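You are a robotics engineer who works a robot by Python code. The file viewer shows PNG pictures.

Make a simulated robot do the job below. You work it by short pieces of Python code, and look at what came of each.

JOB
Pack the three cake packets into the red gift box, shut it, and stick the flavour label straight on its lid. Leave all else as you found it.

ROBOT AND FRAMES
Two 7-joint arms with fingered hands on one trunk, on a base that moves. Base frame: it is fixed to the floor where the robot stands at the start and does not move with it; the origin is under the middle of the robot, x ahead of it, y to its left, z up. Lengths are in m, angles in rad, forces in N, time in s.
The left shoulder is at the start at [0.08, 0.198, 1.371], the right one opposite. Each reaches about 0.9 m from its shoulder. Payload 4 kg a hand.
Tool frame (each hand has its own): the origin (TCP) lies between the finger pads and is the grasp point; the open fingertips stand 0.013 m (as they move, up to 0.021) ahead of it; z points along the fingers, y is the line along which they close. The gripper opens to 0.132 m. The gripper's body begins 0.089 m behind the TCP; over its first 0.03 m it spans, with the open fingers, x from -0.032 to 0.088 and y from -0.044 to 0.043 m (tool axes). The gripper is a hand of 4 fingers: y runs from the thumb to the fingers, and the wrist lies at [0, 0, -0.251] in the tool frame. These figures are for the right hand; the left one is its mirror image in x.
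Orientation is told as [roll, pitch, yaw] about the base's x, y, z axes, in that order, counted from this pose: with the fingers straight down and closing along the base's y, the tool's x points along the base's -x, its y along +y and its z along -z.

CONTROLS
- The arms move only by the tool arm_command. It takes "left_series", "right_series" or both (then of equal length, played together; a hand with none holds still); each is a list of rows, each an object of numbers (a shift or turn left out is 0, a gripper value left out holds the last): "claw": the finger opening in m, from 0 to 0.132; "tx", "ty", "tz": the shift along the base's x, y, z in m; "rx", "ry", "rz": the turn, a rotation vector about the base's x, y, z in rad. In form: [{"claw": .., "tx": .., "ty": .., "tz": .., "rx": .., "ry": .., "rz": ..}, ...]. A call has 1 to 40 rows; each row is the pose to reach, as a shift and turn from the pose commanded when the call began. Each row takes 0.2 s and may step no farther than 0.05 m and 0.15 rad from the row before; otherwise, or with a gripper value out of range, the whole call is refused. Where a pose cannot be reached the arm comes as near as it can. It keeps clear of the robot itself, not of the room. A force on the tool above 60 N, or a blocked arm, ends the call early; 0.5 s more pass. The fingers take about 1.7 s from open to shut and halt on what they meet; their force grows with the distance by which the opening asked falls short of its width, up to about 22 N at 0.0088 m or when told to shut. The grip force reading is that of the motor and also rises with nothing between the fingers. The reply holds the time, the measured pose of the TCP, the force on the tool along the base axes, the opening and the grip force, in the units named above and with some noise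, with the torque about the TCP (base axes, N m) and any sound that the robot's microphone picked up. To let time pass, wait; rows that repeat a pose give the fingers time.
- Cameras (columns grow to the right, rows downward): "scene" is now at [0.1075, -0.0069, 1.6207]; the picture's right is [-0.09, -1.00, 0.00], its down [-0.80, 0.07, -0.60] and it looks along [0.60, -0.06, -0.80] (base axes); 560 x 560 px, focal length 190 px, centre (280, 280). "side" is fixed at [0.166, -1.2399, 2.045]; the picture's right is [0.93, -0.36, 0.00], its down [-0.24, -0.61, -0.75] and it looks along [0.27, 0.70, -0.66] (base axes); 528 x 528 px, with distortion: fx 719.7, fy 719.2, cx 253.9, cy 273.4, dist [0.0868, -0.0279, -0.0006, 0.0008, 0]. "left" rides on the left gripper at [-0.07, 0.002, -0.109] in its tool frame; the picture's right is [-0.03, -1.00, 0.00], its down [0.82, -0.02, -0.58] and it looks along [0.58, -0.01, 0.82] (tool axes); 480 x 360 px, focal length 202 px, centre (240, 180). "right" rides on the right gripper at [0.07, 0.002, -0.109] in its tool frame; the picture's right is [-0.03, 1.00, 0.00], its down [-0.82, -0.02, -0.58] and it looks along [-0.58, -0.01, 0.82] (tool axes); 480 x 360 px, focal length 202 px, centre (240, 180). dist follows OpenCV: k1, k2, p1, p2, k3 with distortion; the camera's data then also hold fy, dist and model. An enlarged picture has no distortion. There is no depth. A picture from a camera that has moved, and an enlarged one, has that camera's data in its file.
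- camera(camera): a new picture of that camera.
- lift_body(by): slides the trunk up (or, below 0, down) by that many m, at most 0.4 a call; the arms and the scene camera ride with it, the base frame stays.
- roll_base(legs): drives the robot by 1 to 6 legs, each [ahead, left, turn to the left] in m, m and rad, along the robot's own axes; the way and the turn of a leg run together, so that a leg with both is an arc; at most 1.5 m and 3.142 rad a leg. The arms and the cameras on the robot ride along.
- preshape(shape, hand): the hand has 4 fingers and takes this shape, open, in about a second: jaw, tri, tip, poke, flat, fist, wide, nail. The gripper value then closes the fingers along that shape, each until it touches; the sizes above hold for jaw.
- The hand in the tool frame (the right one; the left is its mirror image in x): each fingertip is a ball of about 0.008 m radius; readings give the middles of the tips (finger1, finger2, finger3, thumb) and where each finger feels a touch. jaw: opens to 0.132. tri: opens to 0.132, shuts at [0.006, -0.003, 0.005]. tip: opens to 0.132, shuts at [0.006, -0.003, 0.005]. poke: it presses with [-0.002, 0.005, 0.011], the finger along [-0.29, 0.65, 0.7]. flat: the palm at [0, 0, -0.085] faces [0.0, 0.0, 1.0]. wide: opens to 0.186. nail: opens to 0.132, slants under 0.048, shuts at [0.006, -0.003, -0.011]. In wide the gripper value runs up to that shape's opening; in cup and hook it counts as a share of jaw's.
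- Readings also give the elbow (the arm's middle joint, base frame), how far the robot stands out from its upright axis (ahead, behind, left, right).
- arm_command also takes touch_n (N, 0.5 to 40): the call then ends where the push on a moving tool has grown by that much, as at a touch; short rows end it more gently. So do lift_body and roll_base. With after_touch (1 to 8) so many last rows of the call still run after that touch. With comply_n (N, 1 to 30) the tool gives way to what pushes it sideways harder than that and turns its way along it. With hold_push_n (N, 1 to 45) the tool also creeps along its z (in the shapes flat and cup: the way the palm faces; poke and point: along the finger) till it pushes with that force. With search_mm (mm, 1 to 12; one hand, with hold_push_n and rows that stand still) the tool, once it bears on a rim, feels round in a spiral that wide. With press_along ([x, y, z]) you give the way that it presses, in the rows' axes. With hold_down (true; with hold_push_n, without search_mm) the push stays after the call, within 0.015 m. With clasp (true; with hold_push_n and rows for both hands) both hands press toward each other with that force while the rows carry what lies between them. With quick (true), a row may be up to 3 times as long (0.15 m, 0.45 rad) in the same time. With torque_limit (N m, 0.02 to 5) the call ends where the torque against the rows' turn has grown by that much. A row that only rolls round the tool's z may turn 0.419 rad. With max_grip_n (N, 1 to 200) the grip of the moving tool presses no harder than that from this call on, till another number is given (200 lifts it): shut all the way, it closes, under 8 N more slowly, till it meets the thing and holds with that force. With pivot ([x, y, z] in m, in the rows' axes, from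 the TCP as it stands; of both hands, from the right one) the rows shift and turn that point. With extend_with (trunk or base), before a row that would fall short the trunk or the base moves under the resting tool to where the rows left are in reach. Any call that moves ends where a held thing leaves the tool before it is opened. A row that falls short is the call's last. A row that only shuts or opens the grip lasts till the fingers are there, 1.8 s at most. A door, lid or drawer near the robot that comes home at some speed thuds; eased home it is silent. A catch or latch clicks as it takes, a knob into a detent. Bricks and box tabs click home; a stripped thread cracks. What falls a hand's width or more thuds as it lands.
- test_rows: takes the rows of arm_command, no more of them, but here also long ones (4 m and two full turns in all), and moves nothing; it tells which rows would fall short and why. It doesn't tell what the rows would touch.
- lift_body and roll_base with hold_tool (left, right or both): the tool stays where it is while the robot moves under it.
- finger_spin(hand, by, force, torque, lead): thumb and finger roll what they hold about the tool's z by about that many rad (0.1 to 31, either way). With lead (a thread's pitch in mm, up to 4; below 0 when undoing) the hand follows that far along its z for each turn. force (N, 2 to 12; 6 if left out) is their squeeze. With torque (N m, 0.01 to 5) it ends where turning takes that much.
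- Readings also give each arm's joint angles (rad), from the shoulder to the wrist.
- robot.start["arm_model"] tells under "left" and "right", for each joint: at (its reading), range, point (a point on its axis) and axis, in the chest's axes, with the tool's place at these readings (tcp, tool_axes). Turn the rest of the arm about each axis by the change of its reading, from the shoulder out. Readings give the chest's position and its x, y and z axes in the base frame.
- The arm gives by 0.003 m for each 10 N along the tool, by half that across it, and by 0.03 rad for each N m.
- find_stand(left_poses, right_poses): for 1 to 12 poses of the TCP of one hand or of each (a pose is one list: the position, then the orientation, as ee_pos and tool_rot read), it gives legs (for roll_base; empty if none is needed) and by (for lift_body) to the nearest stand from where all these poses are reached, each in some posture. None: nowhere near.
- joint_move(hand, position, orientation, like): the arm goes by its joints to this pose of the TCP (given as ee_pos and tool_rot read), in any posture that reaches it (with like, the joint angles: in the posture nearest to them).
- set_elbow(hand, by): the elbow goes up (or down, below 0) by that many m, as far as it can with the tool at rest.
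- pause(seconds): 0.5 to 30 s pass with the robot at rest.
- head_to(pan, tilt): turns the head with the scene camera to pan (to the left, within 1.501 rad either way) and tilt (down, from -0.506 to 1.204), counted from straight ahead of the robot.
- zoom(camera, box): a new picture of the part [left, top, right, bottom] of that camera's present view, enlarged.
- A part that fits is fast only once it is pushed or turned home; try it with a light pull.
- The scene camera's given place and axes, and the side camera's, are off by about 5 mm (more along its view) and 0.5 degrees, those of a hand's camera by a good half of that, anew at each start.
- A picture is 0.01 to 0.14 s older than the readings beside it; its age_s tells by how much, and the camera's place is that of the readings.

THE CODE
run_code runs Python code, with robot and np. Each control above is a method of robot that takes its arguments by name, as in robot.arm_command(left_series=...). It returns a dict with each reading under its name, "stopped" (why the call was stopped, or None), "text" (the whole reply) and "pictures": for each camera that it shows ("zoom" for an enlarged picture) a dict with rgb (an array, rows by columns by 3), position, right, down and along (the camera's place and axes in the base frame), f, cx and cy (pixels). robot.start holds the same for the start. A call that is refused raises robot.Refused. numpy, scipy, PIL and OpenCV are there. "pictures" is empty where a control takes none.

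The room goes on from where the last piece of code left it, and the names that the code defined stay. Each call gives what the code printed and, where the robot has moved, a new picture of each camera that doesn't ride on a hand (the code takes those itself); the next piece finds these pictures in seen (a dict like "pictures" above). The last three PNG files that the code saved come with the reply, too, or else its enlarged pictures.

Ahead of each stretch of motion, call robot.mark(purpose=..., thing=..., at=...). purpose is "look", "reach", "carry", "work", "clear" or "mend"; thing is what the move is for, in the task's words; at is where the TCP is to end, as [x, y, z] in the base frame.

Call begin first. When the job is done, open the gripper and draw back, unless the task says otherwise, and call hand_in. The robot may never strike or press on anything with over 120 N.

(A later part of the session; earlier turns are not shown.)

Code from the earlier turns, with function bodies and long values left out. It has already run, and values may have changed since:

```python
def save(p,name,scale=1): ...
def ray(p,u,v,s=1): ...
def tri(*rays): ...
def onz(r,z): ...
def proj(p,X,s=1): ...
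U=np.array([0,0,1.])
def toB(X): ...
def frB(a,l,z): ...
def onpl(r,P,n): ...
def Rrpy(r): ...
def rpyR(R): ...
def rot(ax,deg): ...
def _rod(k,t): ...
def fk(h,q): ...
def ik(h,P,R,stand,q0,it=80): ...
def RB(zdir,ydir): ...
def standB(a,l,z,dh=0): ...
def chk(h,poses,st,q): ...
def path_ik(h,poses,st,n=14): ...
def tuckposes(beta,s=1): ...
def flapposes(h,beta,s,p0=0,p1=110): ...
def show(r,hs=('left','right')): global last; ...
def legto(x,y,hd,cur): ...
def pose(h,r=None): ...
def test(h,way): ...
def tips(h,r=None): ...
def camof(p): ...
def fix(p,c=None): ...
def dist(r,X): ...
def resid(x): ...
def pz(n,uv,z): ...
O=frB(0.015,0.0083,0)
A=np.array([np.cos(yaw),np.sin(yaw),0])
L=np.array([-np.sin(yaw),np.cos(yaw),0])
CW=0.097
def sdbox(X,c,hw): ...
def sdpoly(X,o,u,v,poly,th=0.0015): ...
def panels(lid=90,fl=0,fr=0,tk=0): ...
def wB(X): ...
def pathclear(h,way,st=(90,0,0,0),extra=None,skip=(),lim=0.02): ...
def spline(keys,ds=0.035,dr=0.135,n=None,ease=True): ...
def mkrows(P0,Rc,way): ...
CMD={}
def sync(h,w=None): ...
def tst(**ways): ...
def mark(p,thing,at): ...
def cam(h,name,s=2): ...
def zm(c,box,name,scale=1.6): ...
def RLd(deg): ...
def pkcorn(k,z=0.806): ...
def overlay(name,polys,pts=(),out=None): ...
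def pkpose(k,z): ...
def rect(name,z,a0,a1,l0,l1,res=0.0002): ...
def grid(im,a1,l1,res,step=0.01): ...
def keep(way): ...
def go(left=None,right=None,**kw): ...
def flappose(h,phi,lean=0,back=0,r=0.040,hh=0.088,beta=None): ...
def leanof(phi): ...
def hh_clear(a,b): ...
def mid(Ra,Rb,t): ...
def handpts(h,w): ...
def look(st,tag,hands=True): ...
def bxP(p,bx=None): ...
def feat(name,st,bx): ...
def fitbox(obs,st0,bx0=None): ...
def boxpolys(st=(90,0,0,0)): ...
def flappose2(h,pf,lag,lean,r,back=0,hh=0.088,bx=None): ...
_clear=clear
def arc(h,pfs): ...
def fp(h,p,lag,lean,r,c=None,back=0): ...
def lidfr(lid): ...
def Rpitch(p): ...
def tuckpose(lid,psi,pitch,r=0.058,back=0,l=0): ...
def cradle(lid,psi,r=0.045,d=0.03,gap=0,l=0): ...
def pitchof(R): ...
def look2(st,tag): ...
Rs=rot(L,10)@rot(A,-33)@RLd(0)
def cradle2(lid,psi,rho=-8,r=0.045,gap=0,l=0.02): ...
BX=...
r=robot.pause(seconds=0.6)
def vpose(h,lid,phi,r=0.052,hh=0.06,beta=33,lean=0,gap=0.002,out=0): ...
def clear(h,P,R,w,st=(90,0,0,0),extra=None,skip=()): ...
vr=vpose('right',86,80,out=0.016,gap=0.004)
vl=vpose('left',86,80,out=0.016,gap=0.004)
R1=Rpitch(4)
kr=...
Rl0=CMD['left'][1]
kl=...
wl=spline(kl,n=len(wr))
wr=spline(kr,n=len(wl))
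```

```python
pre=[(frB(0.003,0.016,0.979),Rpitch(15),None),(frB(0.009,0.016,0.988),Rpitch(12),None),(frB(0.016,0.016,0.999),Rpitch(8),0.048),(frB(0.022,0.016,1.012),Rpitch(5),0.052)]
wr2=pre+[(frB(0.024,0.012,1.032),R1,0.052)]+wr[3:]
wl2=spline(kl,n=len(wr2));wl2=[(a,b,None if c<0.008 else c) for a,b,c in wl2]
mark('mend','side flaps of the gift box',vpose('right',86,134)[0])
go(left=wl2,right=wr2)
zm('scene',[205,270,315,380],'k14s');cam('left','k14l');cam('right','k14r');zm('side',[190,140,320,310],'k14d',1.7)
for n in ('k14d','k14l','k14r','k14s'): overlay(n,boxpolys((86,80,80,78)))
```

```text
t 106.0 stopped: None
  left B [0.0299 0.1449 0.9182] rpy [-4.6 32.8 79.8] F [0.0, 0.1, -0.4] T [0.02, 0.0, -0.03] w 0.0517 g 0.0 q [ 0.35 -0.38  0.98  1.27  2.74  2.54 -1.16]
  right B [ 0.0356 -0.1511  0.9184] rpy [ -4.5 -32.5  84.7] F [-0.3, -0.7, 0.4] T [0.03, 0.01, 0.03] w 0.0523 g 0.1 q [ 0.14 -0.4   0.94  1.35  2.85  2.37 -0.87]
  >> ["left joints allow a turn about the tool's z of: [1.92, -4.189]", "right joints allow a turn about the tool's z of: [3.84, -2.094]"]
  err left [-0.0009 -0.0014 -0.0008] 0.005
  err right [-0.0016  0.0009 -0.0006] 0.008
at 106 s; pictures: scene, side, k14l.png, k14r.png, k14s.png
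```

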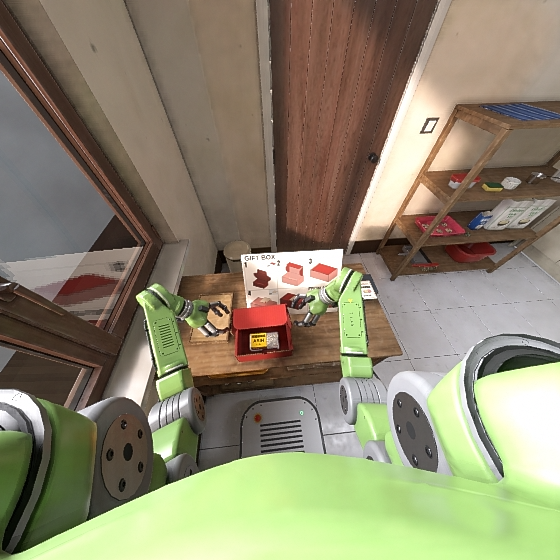

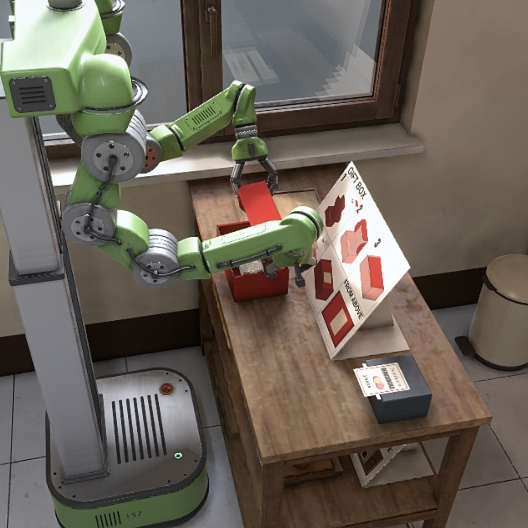

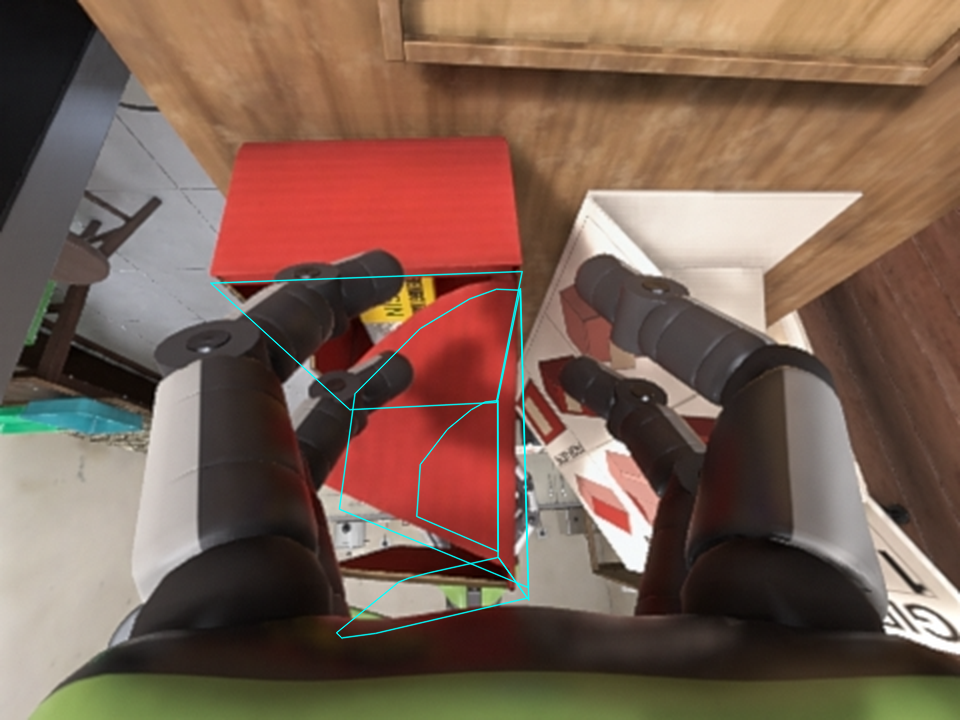

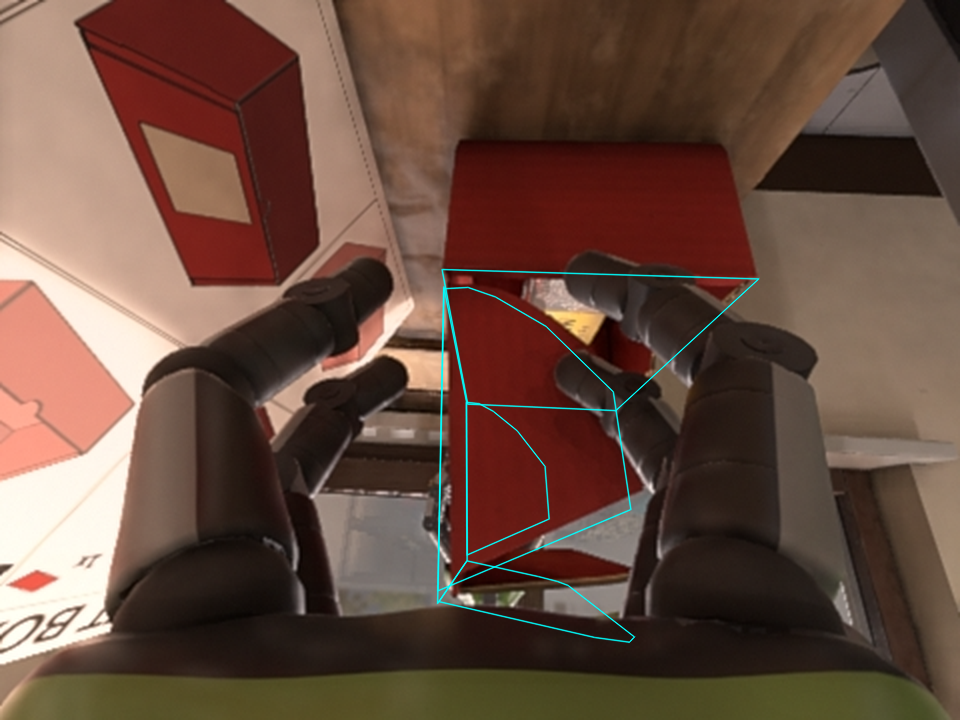

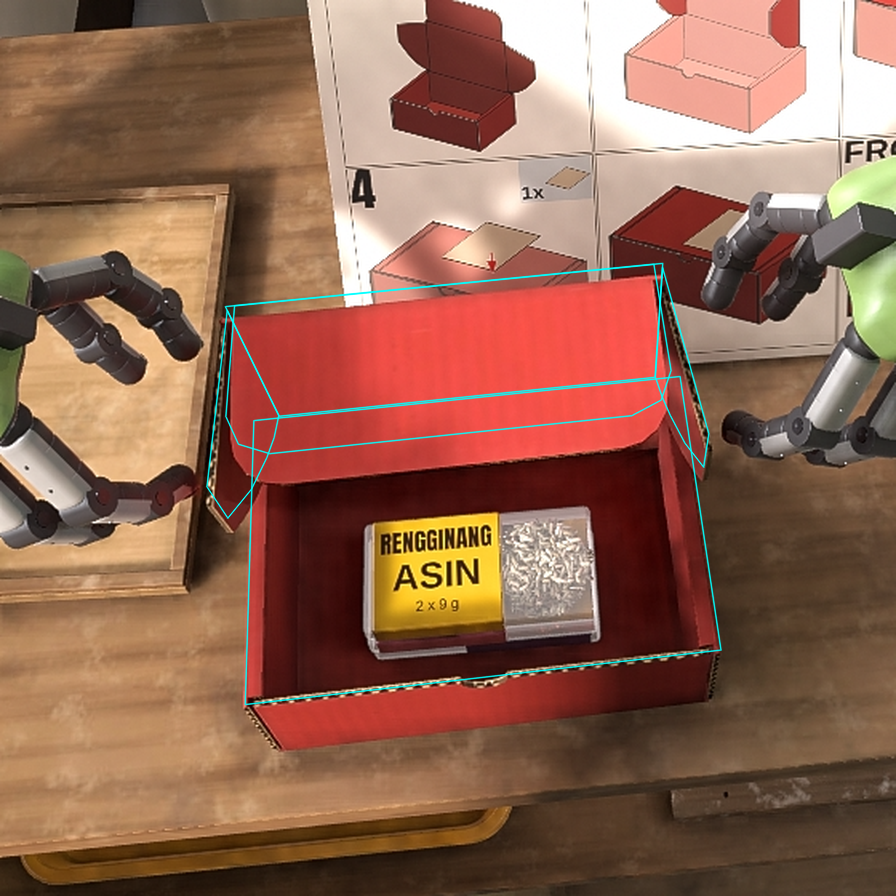

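```python
BX,ST=fitbox([('k14s','FL',(244,708)),('k14s','FR',(719,651)),('k14s','FLb',(280,752)),('k14s','FRb',(712,702)),('k14s','lidL',(222,321)),('k14s','lidR',(661,275)),('k14s','Lt',(207,500)),('k14s','Ll',(229,530)),('k14s','Rl',(706,478)),('k14s','tkM',(460,468)),
 ('k14l','lidL',(514,588)),('k14r','lidR',(453,594)),('k14l','BL',(521,271)),('k14r','BR',(444,269)),('k14l','FL',(215,278)),('k14r','FR',(756,277)),('k14r','Rt',(641,483)),('k14l','tkL',(345,571))],(84,80,80,95))
for phi in (80,100,115,125):
    for h in ('left','right'):
        v=vpose(h,ST[0],phi,hh=0.057);print(h,phi,np.round(toB(v[0]),3),round(v[2],4),{k:round(x,4) for k,x in clear(h,*v,(ST[0],phi,phi,ST[3])).items() if x<0.02})
```

```text
box [-15.7  -4.    1.1] lid,fl,fr,tk [83.5 80.1 79.2 92.2] res [1.9 0.8 1.6 0.6 1.9 1.5 0.9 2.4 1.9 1.3 3.5 2.7 0.6 1.  2.7 1.2 5.7 7.2]
left 80 [0.028 0.13  0.915] 0.0451 {'lid': 0.0122, 'flapL': 0.0}
right 80 [ 0.034 -0.136  0.915] 0.0451 {'lid': 0.0122, 'flapR': -0.0}
left 100 [0.027 0.112 0.915] 0.0484 {'lid': 0.002, 'flapL': 0.0}
right 100 [ 0.032 -0.118  0.915] 0.0484 {'lid': 0.002, 'flapR': 0.0}
left 115 [0.028 0.098 0.915] 0.0466 {'lid': 0.002, 'flapL': 0.0}
right 115 [ 0.032 -0.105  0.915] 0.0466 {'lid': 0.002, 'flapR': 0.0}
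left 125 [0.03  0.09  0.915] 0.0435 {'lid': 0.002, 'flapL': -0.0, 'tuck': 0.0145}
right 125 [ 0.034 -0.096  0.915] 0.0435 {'lid': 0.002, 'flapR': -0.0, 'tuck': 0.0145}
at 106 s; pictures: none, as the robot has not moved
```

```python
sync('left',0.052);sync('right',0.052)
def vp(h,phi,c=None,out=0): a,b,_=vpose(h,ST[0],phi,hh=0.057,out=out);return (a,b,c)
W={h:[vp(h,80,None,0.006),vp(h,85,0.048),vp(h,95),vp(h,105),vp(h,114),vp(h,121,0.0445),vp(h,126)]+[vp(h,126)]*6 for h in ('left','right')}
tst(**W)
mark('work','side flaps of the gift box',W['right'][-1][0])
go(**W)
zm('scene',[205,270,315,380],'k15s');overlay('k15s',boxpolys((ST[0],126,126,ST[3])))
W={h:[vp(h,119),vp(h,108,0.05),vp(h,96),vp(h,85),vp(h,80,None,0.002)] for h in ('left','right')}
go(**W)
zm('scene',[205,270,315,380],'k16s');overlay('k16s',boxpolys((ST[0],90,90,ST[3]))[1:3])
```

```text
every row is in reach
t 109.8 stopped: None
  left B [0.0309 0.0898 0.9164] rpy [-7.5 32.9 78.1] F [0.3, 0.0, -0.2] T [0.0, -0.02, -0.03] w 0.0439 g 0.1 q [ 0.2  -0.42  0.92  1.43  2.86  2.39 -0.93]
  right B [ 0.037  -0.0951  0.9161] rpy [ -8.1 -32.6  86.7] F [-0.9, -1.0, 0.5] T [0.02, 0.03, 0.06] w 0.0435 g 0.0 q [-0.02 -0.22  0.53  1.71  2.88  2.33 -0.67]
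  left_touch [None, [0.0222, 0.0283, 0.0142], [0.0195, -0.0238, 0.0045], None]
  right_touch [None, [-0.0228, 0.0301, 0.0137], [-0.0185, -0.0235, 0.0056], None]
  >> ["left joints allow a turn about the tool's z of: [2.094, -3.84]", "right joints allow a turn about the tool's z of: [3.665, -2.269]"]
  err left [0.0007 0.0009 0.0014] 0.005
  err right [ 0.0031 -0.0001  0.0011] 0.006
t 111.3 stopped: None
  left B [0.029  0.133  0.9171] rpy [-7.7 33.1 78. ] F [0.0, -0.1, -0.4] T [-0.01, 0.01, 0.03] w 0.0495 g 0.0 q [ 0.32 -0.41  0.96  1.36  2.79  2.49 -1.11]
  right B [ 0.036  -0.1386  0.9145] rpy [ -8.1 -32.6  86.7] F [-0.3, 0.4, -0.3] T [-0.01, 0.04, 0.0] w 0.0492 g 0.1 q [ 0.11 -0.24  0.56  1.68  2.83  2.44 -0.86]
  >> ["left joints allow a turn about the tool's z of: [1.92, -4.189]", "right joints allow a turn about the tool's z of: [3.84, -2.094]"]
  err left [0.0006 0.0009 0.0022] 0.006
  err right [ 0.0023 -0.0004 -0.0004] 0.006
at 111 s; pictures: scene, side, k15s.png, k16s.png
```

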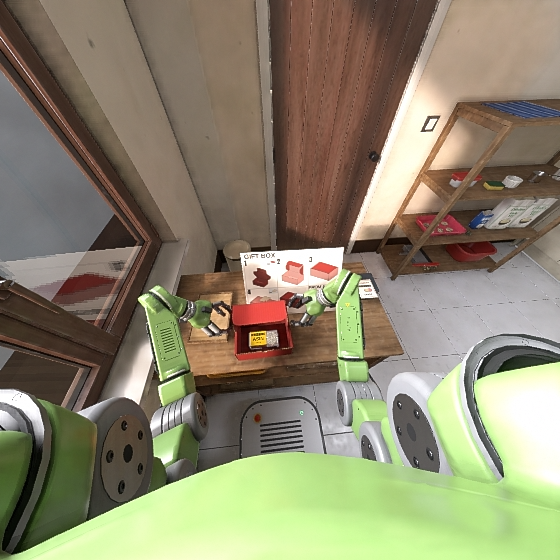

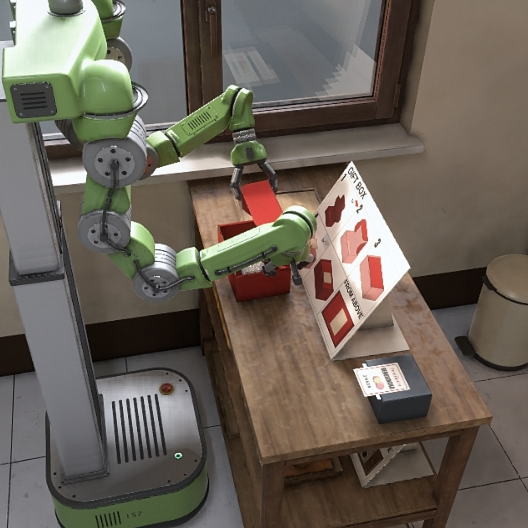

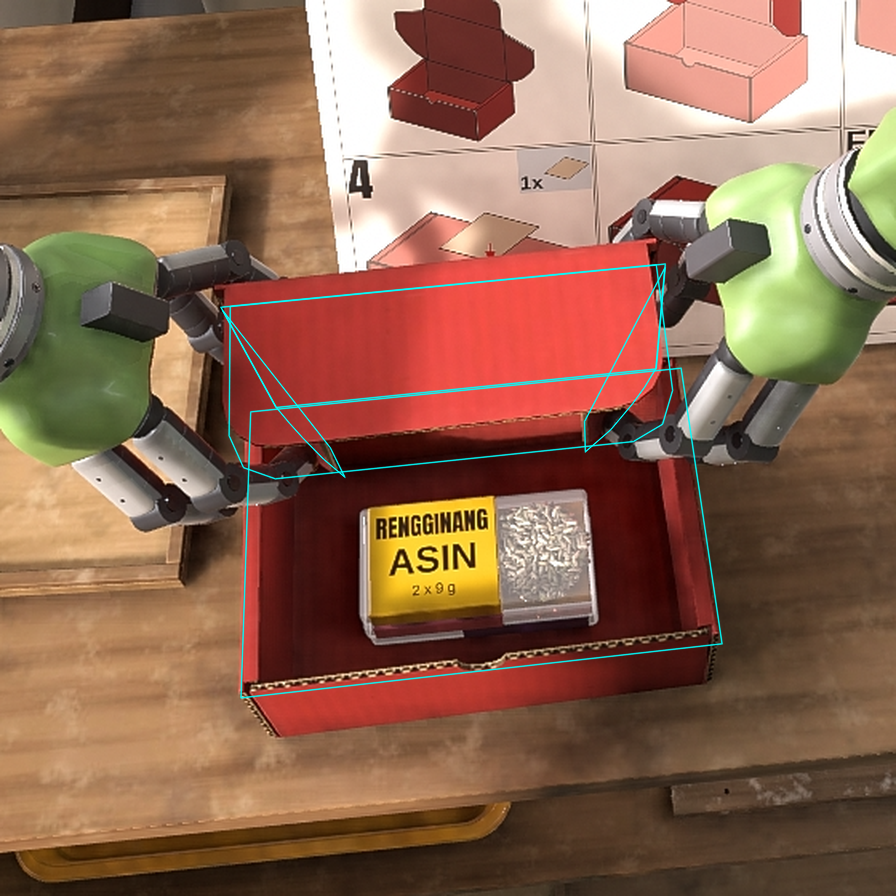

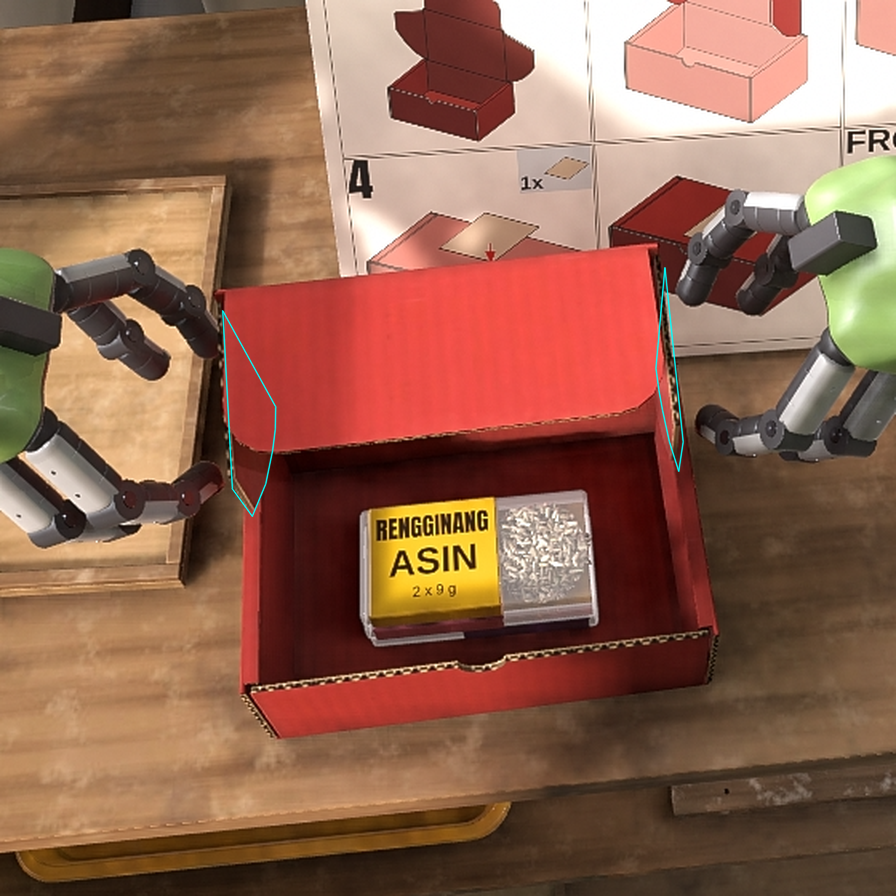

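```python
zm('scene',[205,270,315,380],'k16s');cam('left','k16l');cam('right','k16r')
BX,ST=fitbox([('k16s','FL',(241,688)),('k16s','FR',(718,630)),('k16s','FLb',(277,740)),('k16s','FRb',(712,685)),('k16s','lidL',(217,291)),('k16s','lidR',(657,245)),('k16s','Lt',(230,473)),('k16s','Ll',(251,505)),('k16s','Rl',(680,457)),('k16s','tkM',(457,432))],(86,89,89,92))
for n in ('k16s','k16l','k16r'): overlay(n,boxpolys(ST))
```

```text
box [-11.5  -3.5   1.8] lid,fl,fr,tk [85.3 89.9 88.5 87. ] res [1.1 1.3 1.3 0.6 0.8 1.2 0.2 0.5 1.2 2.2]
at 111 s; pictures: k16s.png, k16l.png, k16r.png
```

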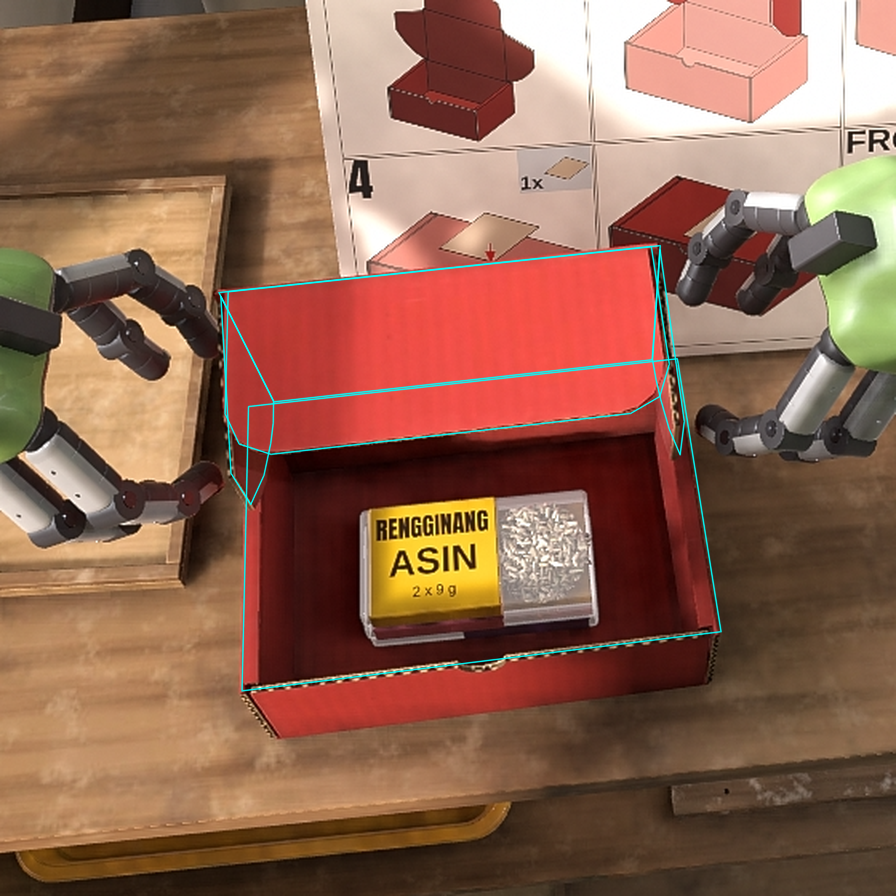

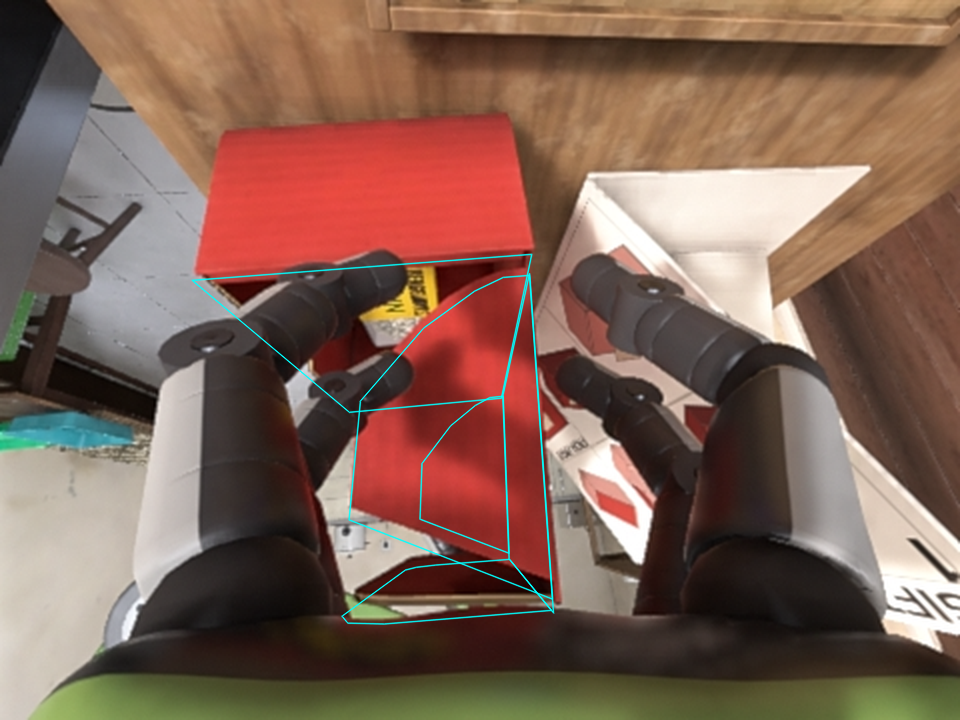

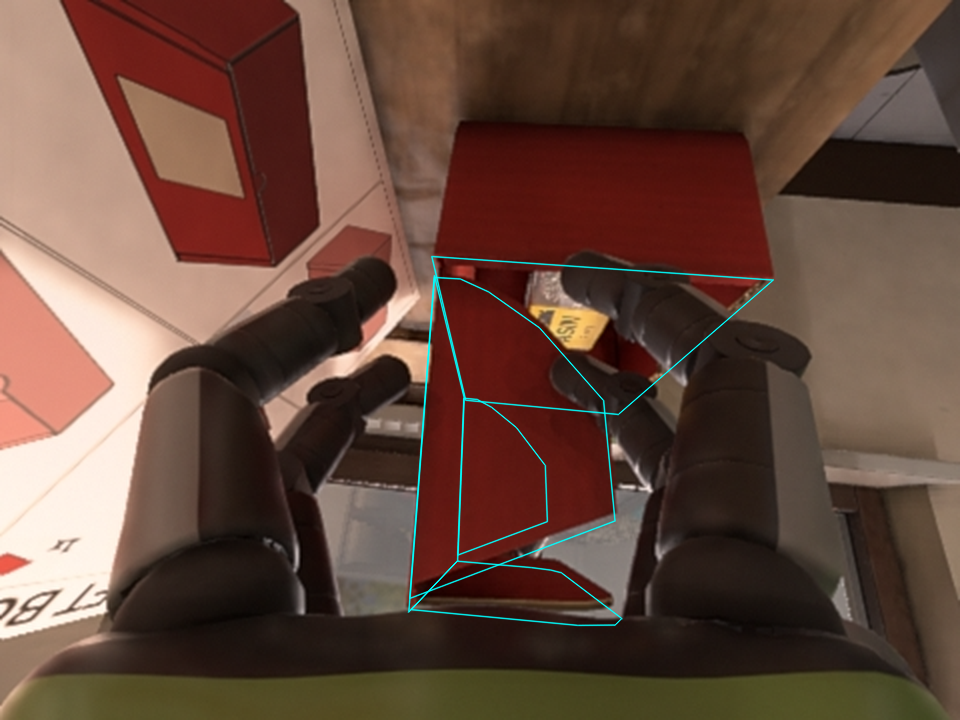

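```python
HZ=0.8638;LIDL=0.1335
Ps=bxP((0.0725+0.0275,0.091,0.849));Rs2=rot(U,BX[2])@Rs
Rl0=CMD['left'][1];Rr0=CMD['right'][1]
kl=[CMD['left'],(frB(0.035,0.172,0.92),mid(Rl0,Rs2,0.15),0.045),(frB(0.075,0.18,0.905),mid(Rl0,Rs2,0.65),0.012),(Ps+0.008*A+0.04*L+0.025*U,mid(Rl0,Rs2,0.97),0.004),(Ps+0.001*A,Rs2,0.004)]
c0=cradle2(85,112,-4)
kr=[CMD['right'],(frB(0.038,-0.162,0.96),mid(Rr0,c0[1],0.15),0.05),(frB(0.04,-0.135,1.035),mid(Rr0,c0[1],0.6),0.048),(frB(0.038,-0.04,1.042),mid(Rr0,c0[1],0.92),0.048),(c0[0]+0.038*U+0.002*A,c0[1],0.048)]
wl=spline(kl);wr=spline(kr,n=len(wl));wl=spline(kl,n=len(wr))
pathclear('left',wl,ST);pathclear('right',wr,ST);print(min(hh_clear(a,b) for a,b in zip(wl,wr)));tst(left=wl+[wl[-1]]*3,right=wr+[c0,cradle2(60,114,-10),cradle2(28,114,-10)])
```

```text
left 15 rows; near: {'back': (0.0021, 14), 'wallL': (0.0038, 14), 'lid': (0.004, 14), 'flapL': (0.0067, 13)}
right 15 rows; near: {'flapR': (0.0188, 0), 'tuck': (0.0178, 14)}
0.08844596737130905
every row is in reach
at 111 s; pictures: scene, side
```

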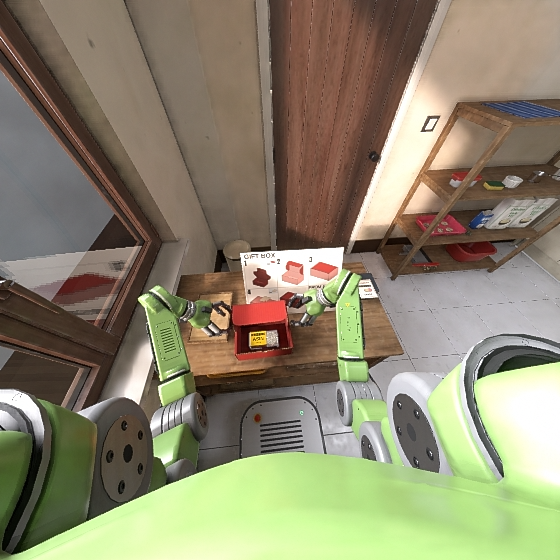

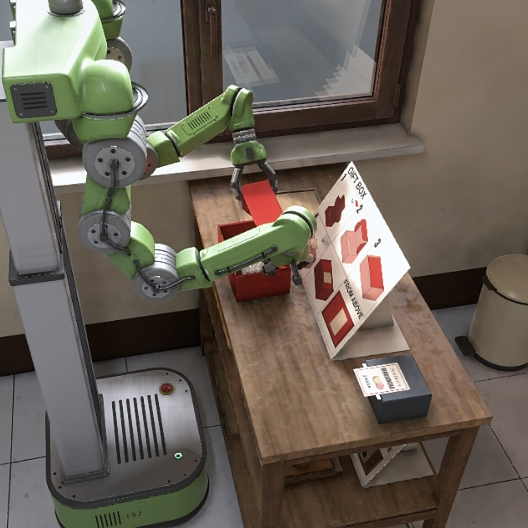

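```python
wl=[(a,b,max(c,0.004)) for a,b,c in wl];wl[-2]=wl[-2][:2]+(None,);wl[-1]=wl[-1][:2]+(None,)
c0=cradle2(84.5,104,-4);print(c0[2],cradle2(60,105,-10)[2],cradle2(35,113,-10)[2])
wr+=[(c0[0]+0.02*U+0.002*A,c0[1],None),(c0[0]+0.008*U+0.002*A,c0[1],None),(c0[0]+0.0015*A,c0[1],0.044)]
wl+=[(Ps-0.001*A,Rs2,None)]*3
mark('reach','lid of the gift box',c0[0])
go(left=wl,right=wr)
mark('work','lid of the gift box',cradle2(28,113,-10)[0])
wr=[cradle2(a,105,float(np.interp(a,[60,85],[-10,-4])))[:2]+(None,) for a in (82,78,74,70,66,62,58,55)]
go(right=wr,touch_n=5);show(last,('left',))
look2((55,89,89,105),'k17')
```

```text
0.03959699718145546 0.04028046991095827 0.03947749188498783
t 115.3 stopped: None
  left B [0.0836 0.0916 0.8499] rpy [ 32.8  -9.7 172.9] F [0.2, 0.3, 0.6] T [0.02, -0.01, -0.02] w 0.0051 g 0.2 q [0.15 0.16 0.38 1.17 2.77 2.45 0.68]
  right B [0.0321 0.0192 0.9953] rpy [-1.4  0.3 83.2] F [-1.1, -0.3, 1.8] T [-0.01, 0.02, -0.01] w 0.0422 g 0.1 q [-0.63 -0.14  1.34  0.82  2.01  2.66 -0.52]
  right_touch [[0.0171, 0.0281, 0.0147], [-0.0222, 0.0289, 0.014], None, None]
  >> ["left joints allow a turn about the tool's z of: [3.665, -2.269]", "right joints allow a turn about the tool's z of: [3.665, -2.618]"]
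  err left [-0.0011  0.0011  0.0009] 0.006
  err right [ 0.0013  0.0015 -0.001 ] 0.006
t 118.7 stopped: None
  right B [-0.027   0.0169  0.961 ] rpy [-25.4   0.   83.1] F [0.7, -0.5, 1.9] T [0.01, 0.0, 0.01] w 0.0451 g 0.1 q [-0.92 -0.54  1.09  1.52  2.01  2.21 -0.01]
  right_touch [[0.0192, 0.0296, 0.0143], [-0.0177, 0.0312, 0.0158], [-0.0177, -0.0244, 0.0061], [0.0178, -0.0239, 0.0054]]
  >> ["right joints allow a turn about the tool's z of: [3.316, -3.142]"]
  err right [ 0.0023  0.001  -0.0002] 0.007
t 118.7 stopped: None
  left B [0.0836 0.0913 0.8501] rpy [ 32.8  -9.7 172.9] F [0.6, -0.6, -0.7] T [-0.01, 0.01, -0.02] w 0.0051 g 0.1 q [0.15 0.16 0.38 1.17 2.77 2.45 0.68]
  right_touch [[0.0192, 0.0296, 0.0143], [-0.0177, 0.0312, 0.0158], [-0.0177, -0.0244, 0.0061], [0.0178, -0.0239, 0.0054]]
at 119 s; pictures: scene, side, k17r.png, k17d.png
```

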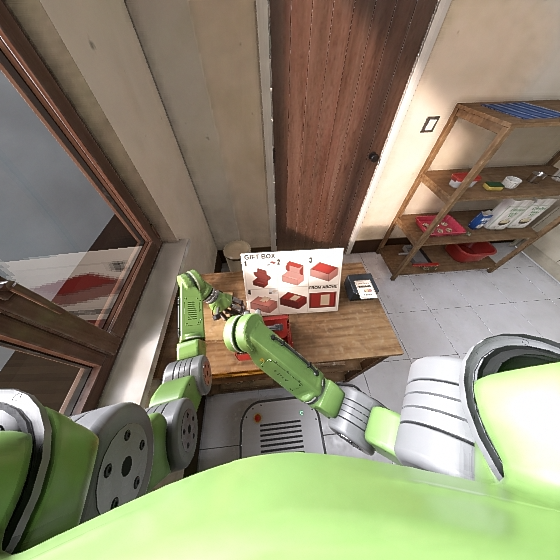

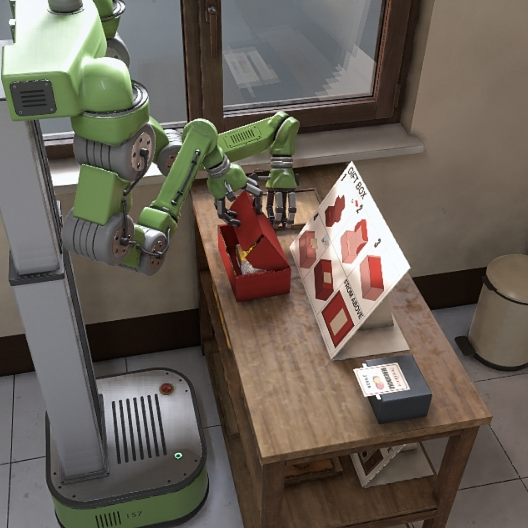

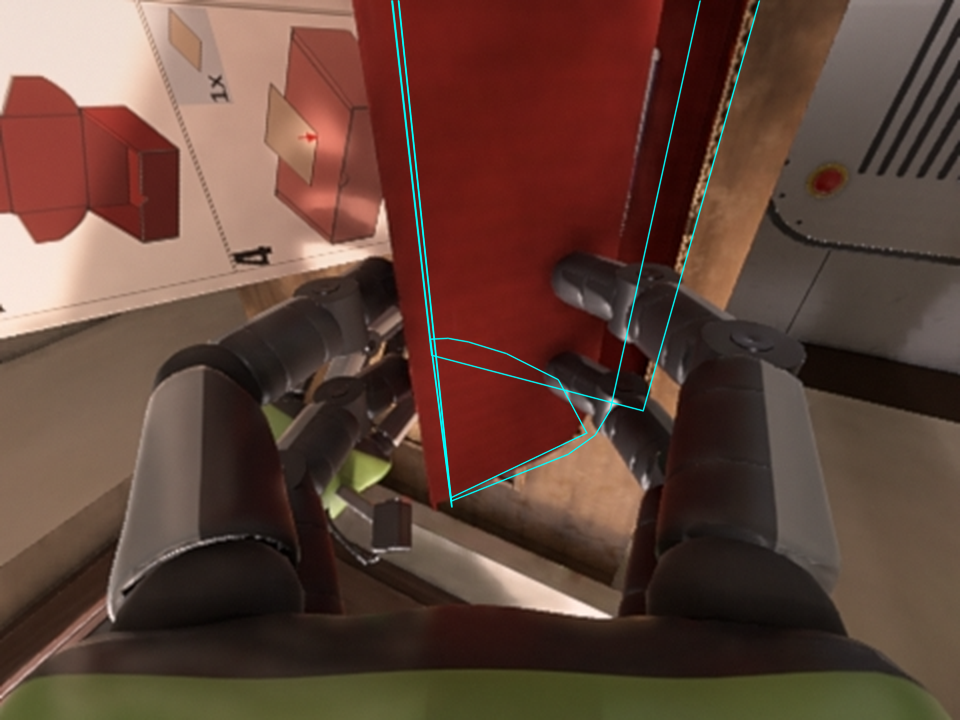

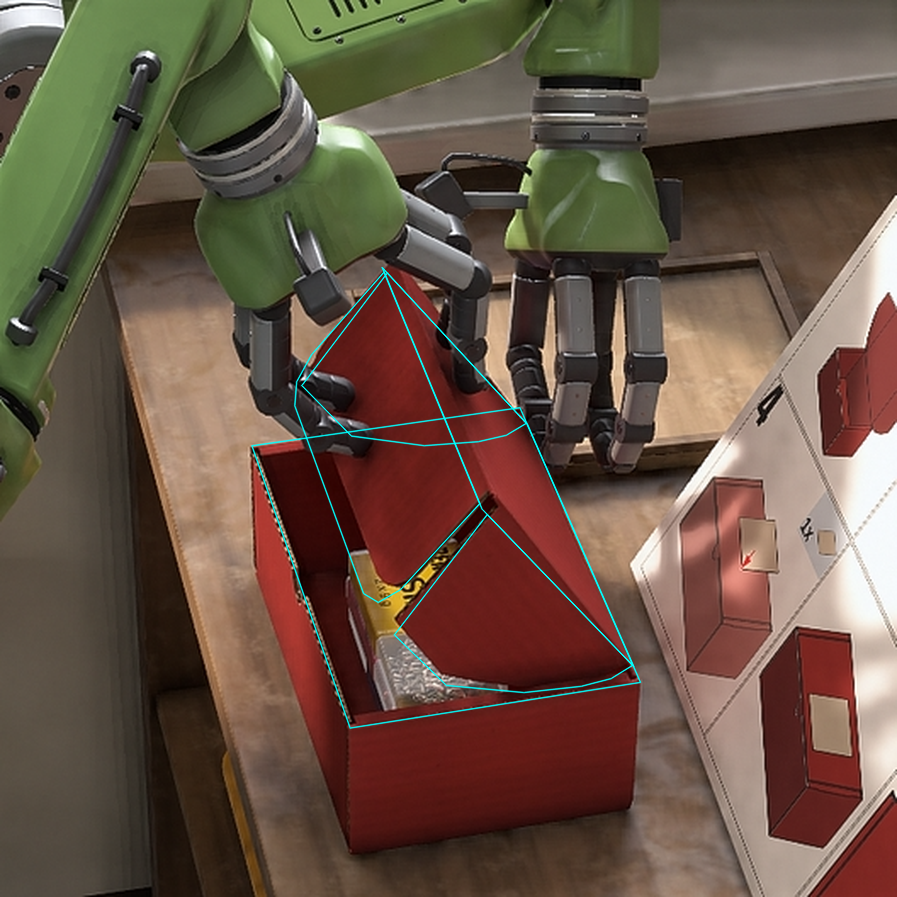

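```python
wr=[cradle2(a,b,-10)[:2]+(c,) for a,b,c in ((52,106,0.041),(48,107,None),(44,109,None),(40,110,None),(37,111,None),(35.5,111,None))]
go(right=wr);show(last,('left',))
cam('right','k18r');zm('side',[205,205,305,305],'k18d',1.7)
for n in ('k18r','k18d'): overlay(n,boxpolys((36,89,89,111)),out=n+'o')
zm('right',[200,0,440,180],'k18z',2);
```

```text
t 120.3 stopped: None
  right B [-0.0518  0.0159  0.9217] rpy [-44.6   0.   82.9] F [-1.8, 0.3, 1.6] T [0.03, 0.03, 0.0] w 0.0406 g 0.7 q [-1.19 -0.63  0.82  1.68  1.86  1.83  0.5 ]
  right_touch [[0.0156, 0.0257, 0.0141], [-0.0183, 0.0265, 0.0147], [-0.0174, -0.0211, 0.0059], [0.0185, -0.0217, 0.0054]]
  >> ["right joints allow a turn about the tool's z of: [2.618, -3.84]"]
  err right [ 0.0009  0.0007 -0.0015] 0.003
t 120.3 stopped: None
  left B [0.0835 0.0913 0.8503] rpy [ 32.8  -9.7 172.9] F [-0.1, 0.0, -0.2] T [0.02, 0.04, -0.02] w 0.0051 g 0.2 q [0.15 0.16 0.38 1.17 2.77 2.45 0.68]
  right_touch [[0.0156, 0.0257, 0.0141], [-0.0183, 0.0265, 0.0147], [-0.0174, -0.0211, 0.0059], [0.0185, -0.0217, 0.0054]]
at 120 s; pictures: scene, side, k18ro.png, k18do.png, k18z.png
```

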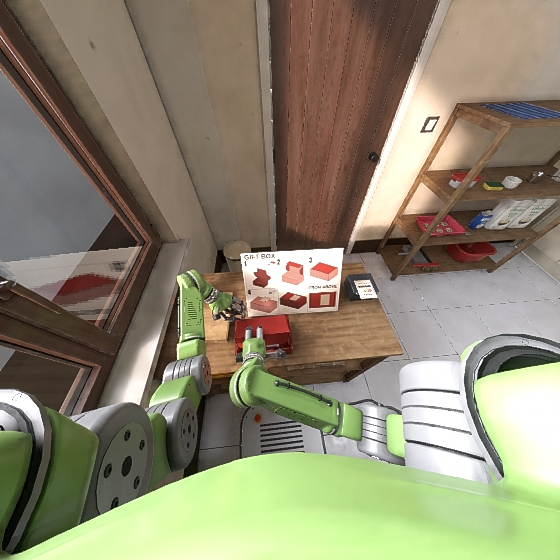

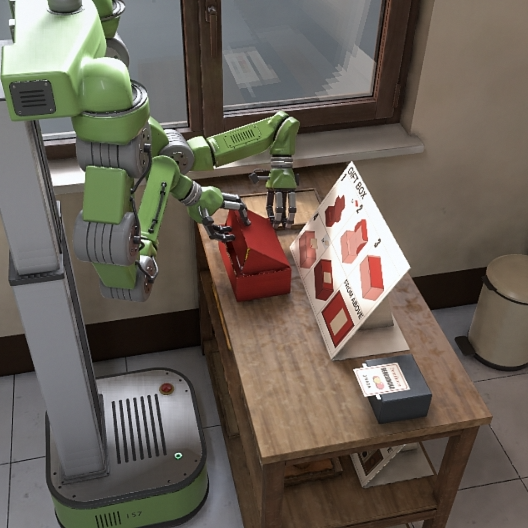

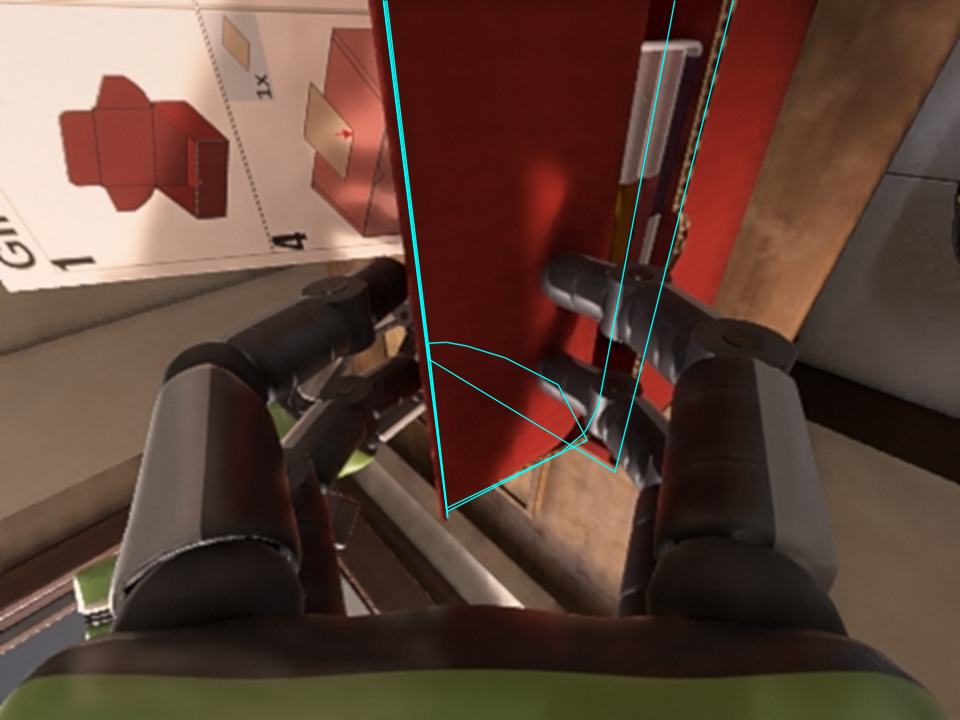

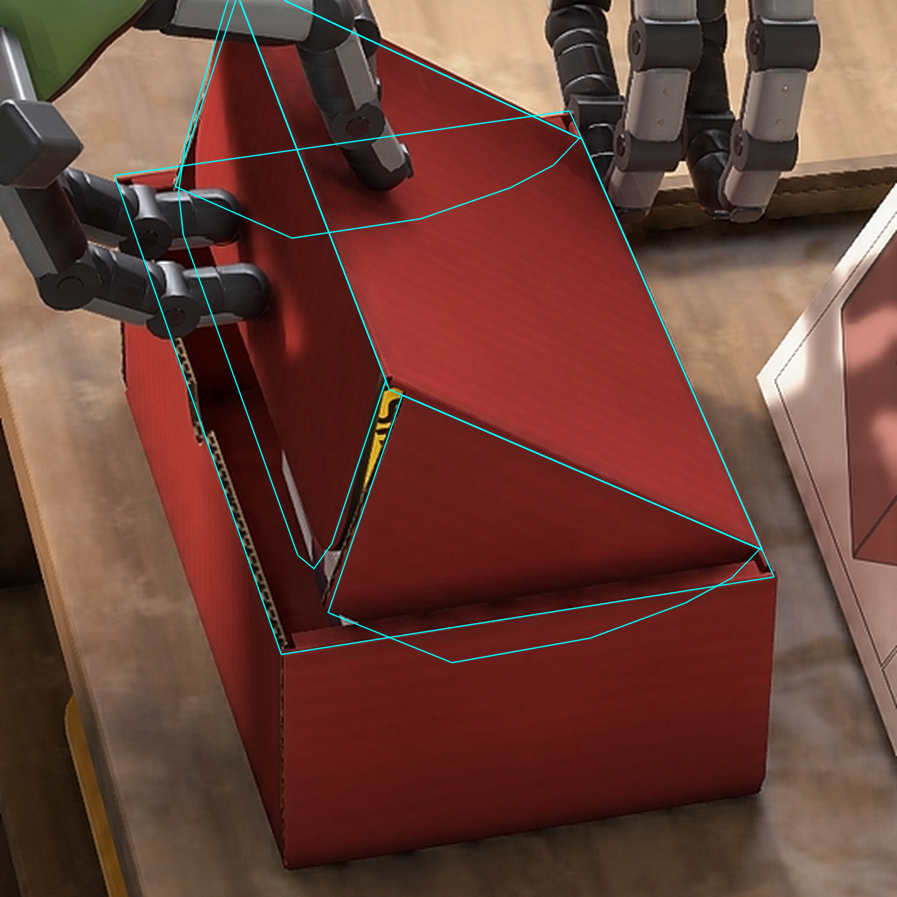

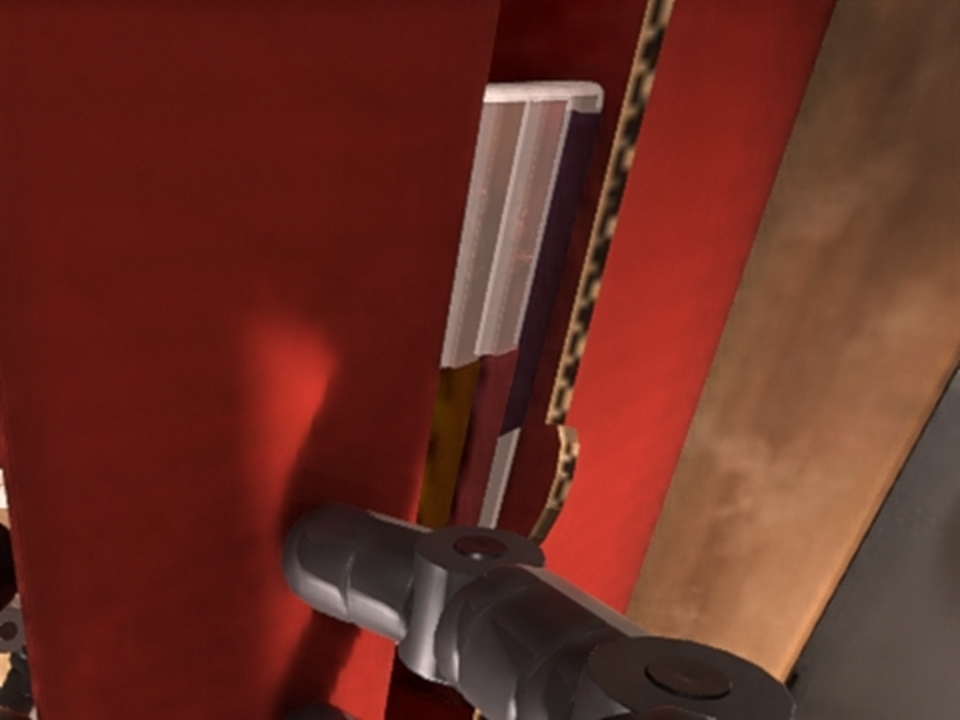

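```python
WC=0.041
def lidpush(lid,pitch,ee=0.1155,l=0.02):
    H,e,n=lidfr(lid);R=Rpitch(pitch);B2=H+ee*e-0.0095*n+l*L
    return B2+R[:,1]*(WC/2+0.008)-0.005*R[:,2],R,None
print(toB(cradle2(27,111,-10)[0]),toB(lidpush(27,53)[0]))
seq=[(32,48),(29,51),(27,52.5),(25,47),(22.5,41),(19.5,35),(16,30),(12,26),(8,24),(5,23)]
wr=[lidpush(a,b) for a,b in seq]
for (a,b),x in zip(seq,wr): print(a,{k:round(v,4) for k,v in clear('right',x[0],x[1],WC,(a,89,89,100)).items() if v<0.02})
tst(right=wr+[lidpush(-1,22)])
```

```text
[-0.0603  0.015   0.9059] [-0.0597  0.015   0.9049]
32 {'front': 0.0174, 'lid': 0.0003, 'tuck': -0.009}
29 {'front': 0.01, 'lid': 0.0003, 'tuck': -0.009}
27 {'front': 0.0055, 'lid': 0.0003, 'tuck': -0.0095}
25 {'front': 0.0055, 'lid': 0.0003, 'tuck': -0.0027}
22.5 {'front': 0.0061, 'lid': 0.0002, 'tuck': 0.0044}
19.5 {'front': 0.0086, 'lid': 0.0002, 'tuck': 0.0112}
16 {'front': 0.0111, 'lid': 0.0002, 'tuck': 0.0115}
12 {'front': 0.0135, 'lid': 0.0001, 'tuck': 0.0114}
8 {'front': 0.0155, 'lid': 0.0001, 'tuck': 0.0114}
5 {'front': 0.0171, 'lid': 0.0001, 'tuck': 0.0114}
every row is in reach
at 120 s; pictures: scene, side
```

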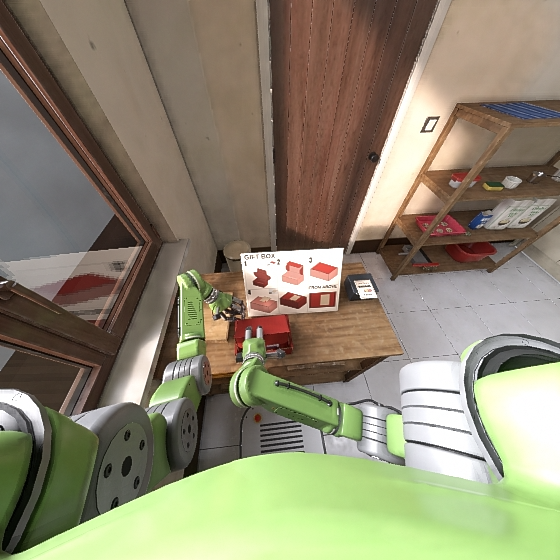

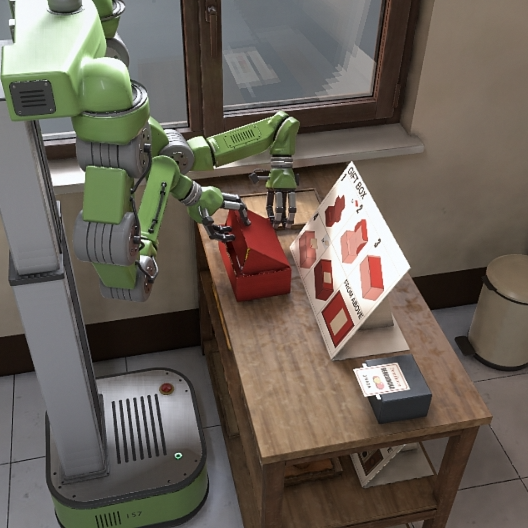

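```python
mark('work','lid of the gift box',lidpush(0,22)[0])
go(right=wr)
zm('side',[205,205,305,305],'k19d',1.7)
print(last['right_ft_force'])
if not last['stopped'] and np.linalg.norm(last['right_ft_force'])<7:
    go(right=[lidpush(a,22.5) for a in (3,1.5,0,-1.5,-3)],touch_n=5)
cam('right','k20r');zm('side',[205,205,305,305],'k20d',1.7)
print([toB(t) for t in tips('right')])
```

```text
t 122.7 stopped: None
  right B [-0.0791  0.0143  0.8751] rpy [-23.5   0.2  83.3] F [1.0, 0.4, 1.4] T [0.02, -0.02, 0.03] w 0.0414 g 0.2 q [-1.04 -0.58  0.86  1.6   2.12  2.02  0.28]
  right_touch [None, None, [-0.0193, -0.0306, 0.015], None]
  >> ["right joints allow a turn about the tool's z of: [2.793, -3.491]"]
  err right [ 0.0032 -0.     -0.0017] 0.01
[1.0, 0.4, 1.4]
t 123.8 stopped: stopped in row 4 (right hand): the held thing left the tool; the commanded pose is now the measured one
  right B [-0.0806  0.0167  0.8722] rpy [-23.    0.1  83.3] F [0.4, -0.4, 1.8] T [0.05, -0.08, 0.01] w 0.0422 g 0.0 q [-1.03 -0.57  0.85  1.59  2.13  2.01  0.28]
  right_touch [None, None, [-0.0186, -0.0291, 0.015], None]
  >> ["right joints allow a turn about the tool's z of: [2.793, -3.491]", 'stopped in row 4 (right hand): the held thing left the tool; the commanded pose is now the measured one']
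  err right [0.0034 0.0024 0.0112] 0.01
[array([-0.104 , -0.0029,  0.855 ]), array([-0.1059,  0.0334,  0.8555]), array([-0.0525,  0.0355,  0.8799]), array([-0.0509, -0.0005,  0.8796])]
at 124 s; pictures: scene, side, k19d.png, k20r.png, k20d.png
```

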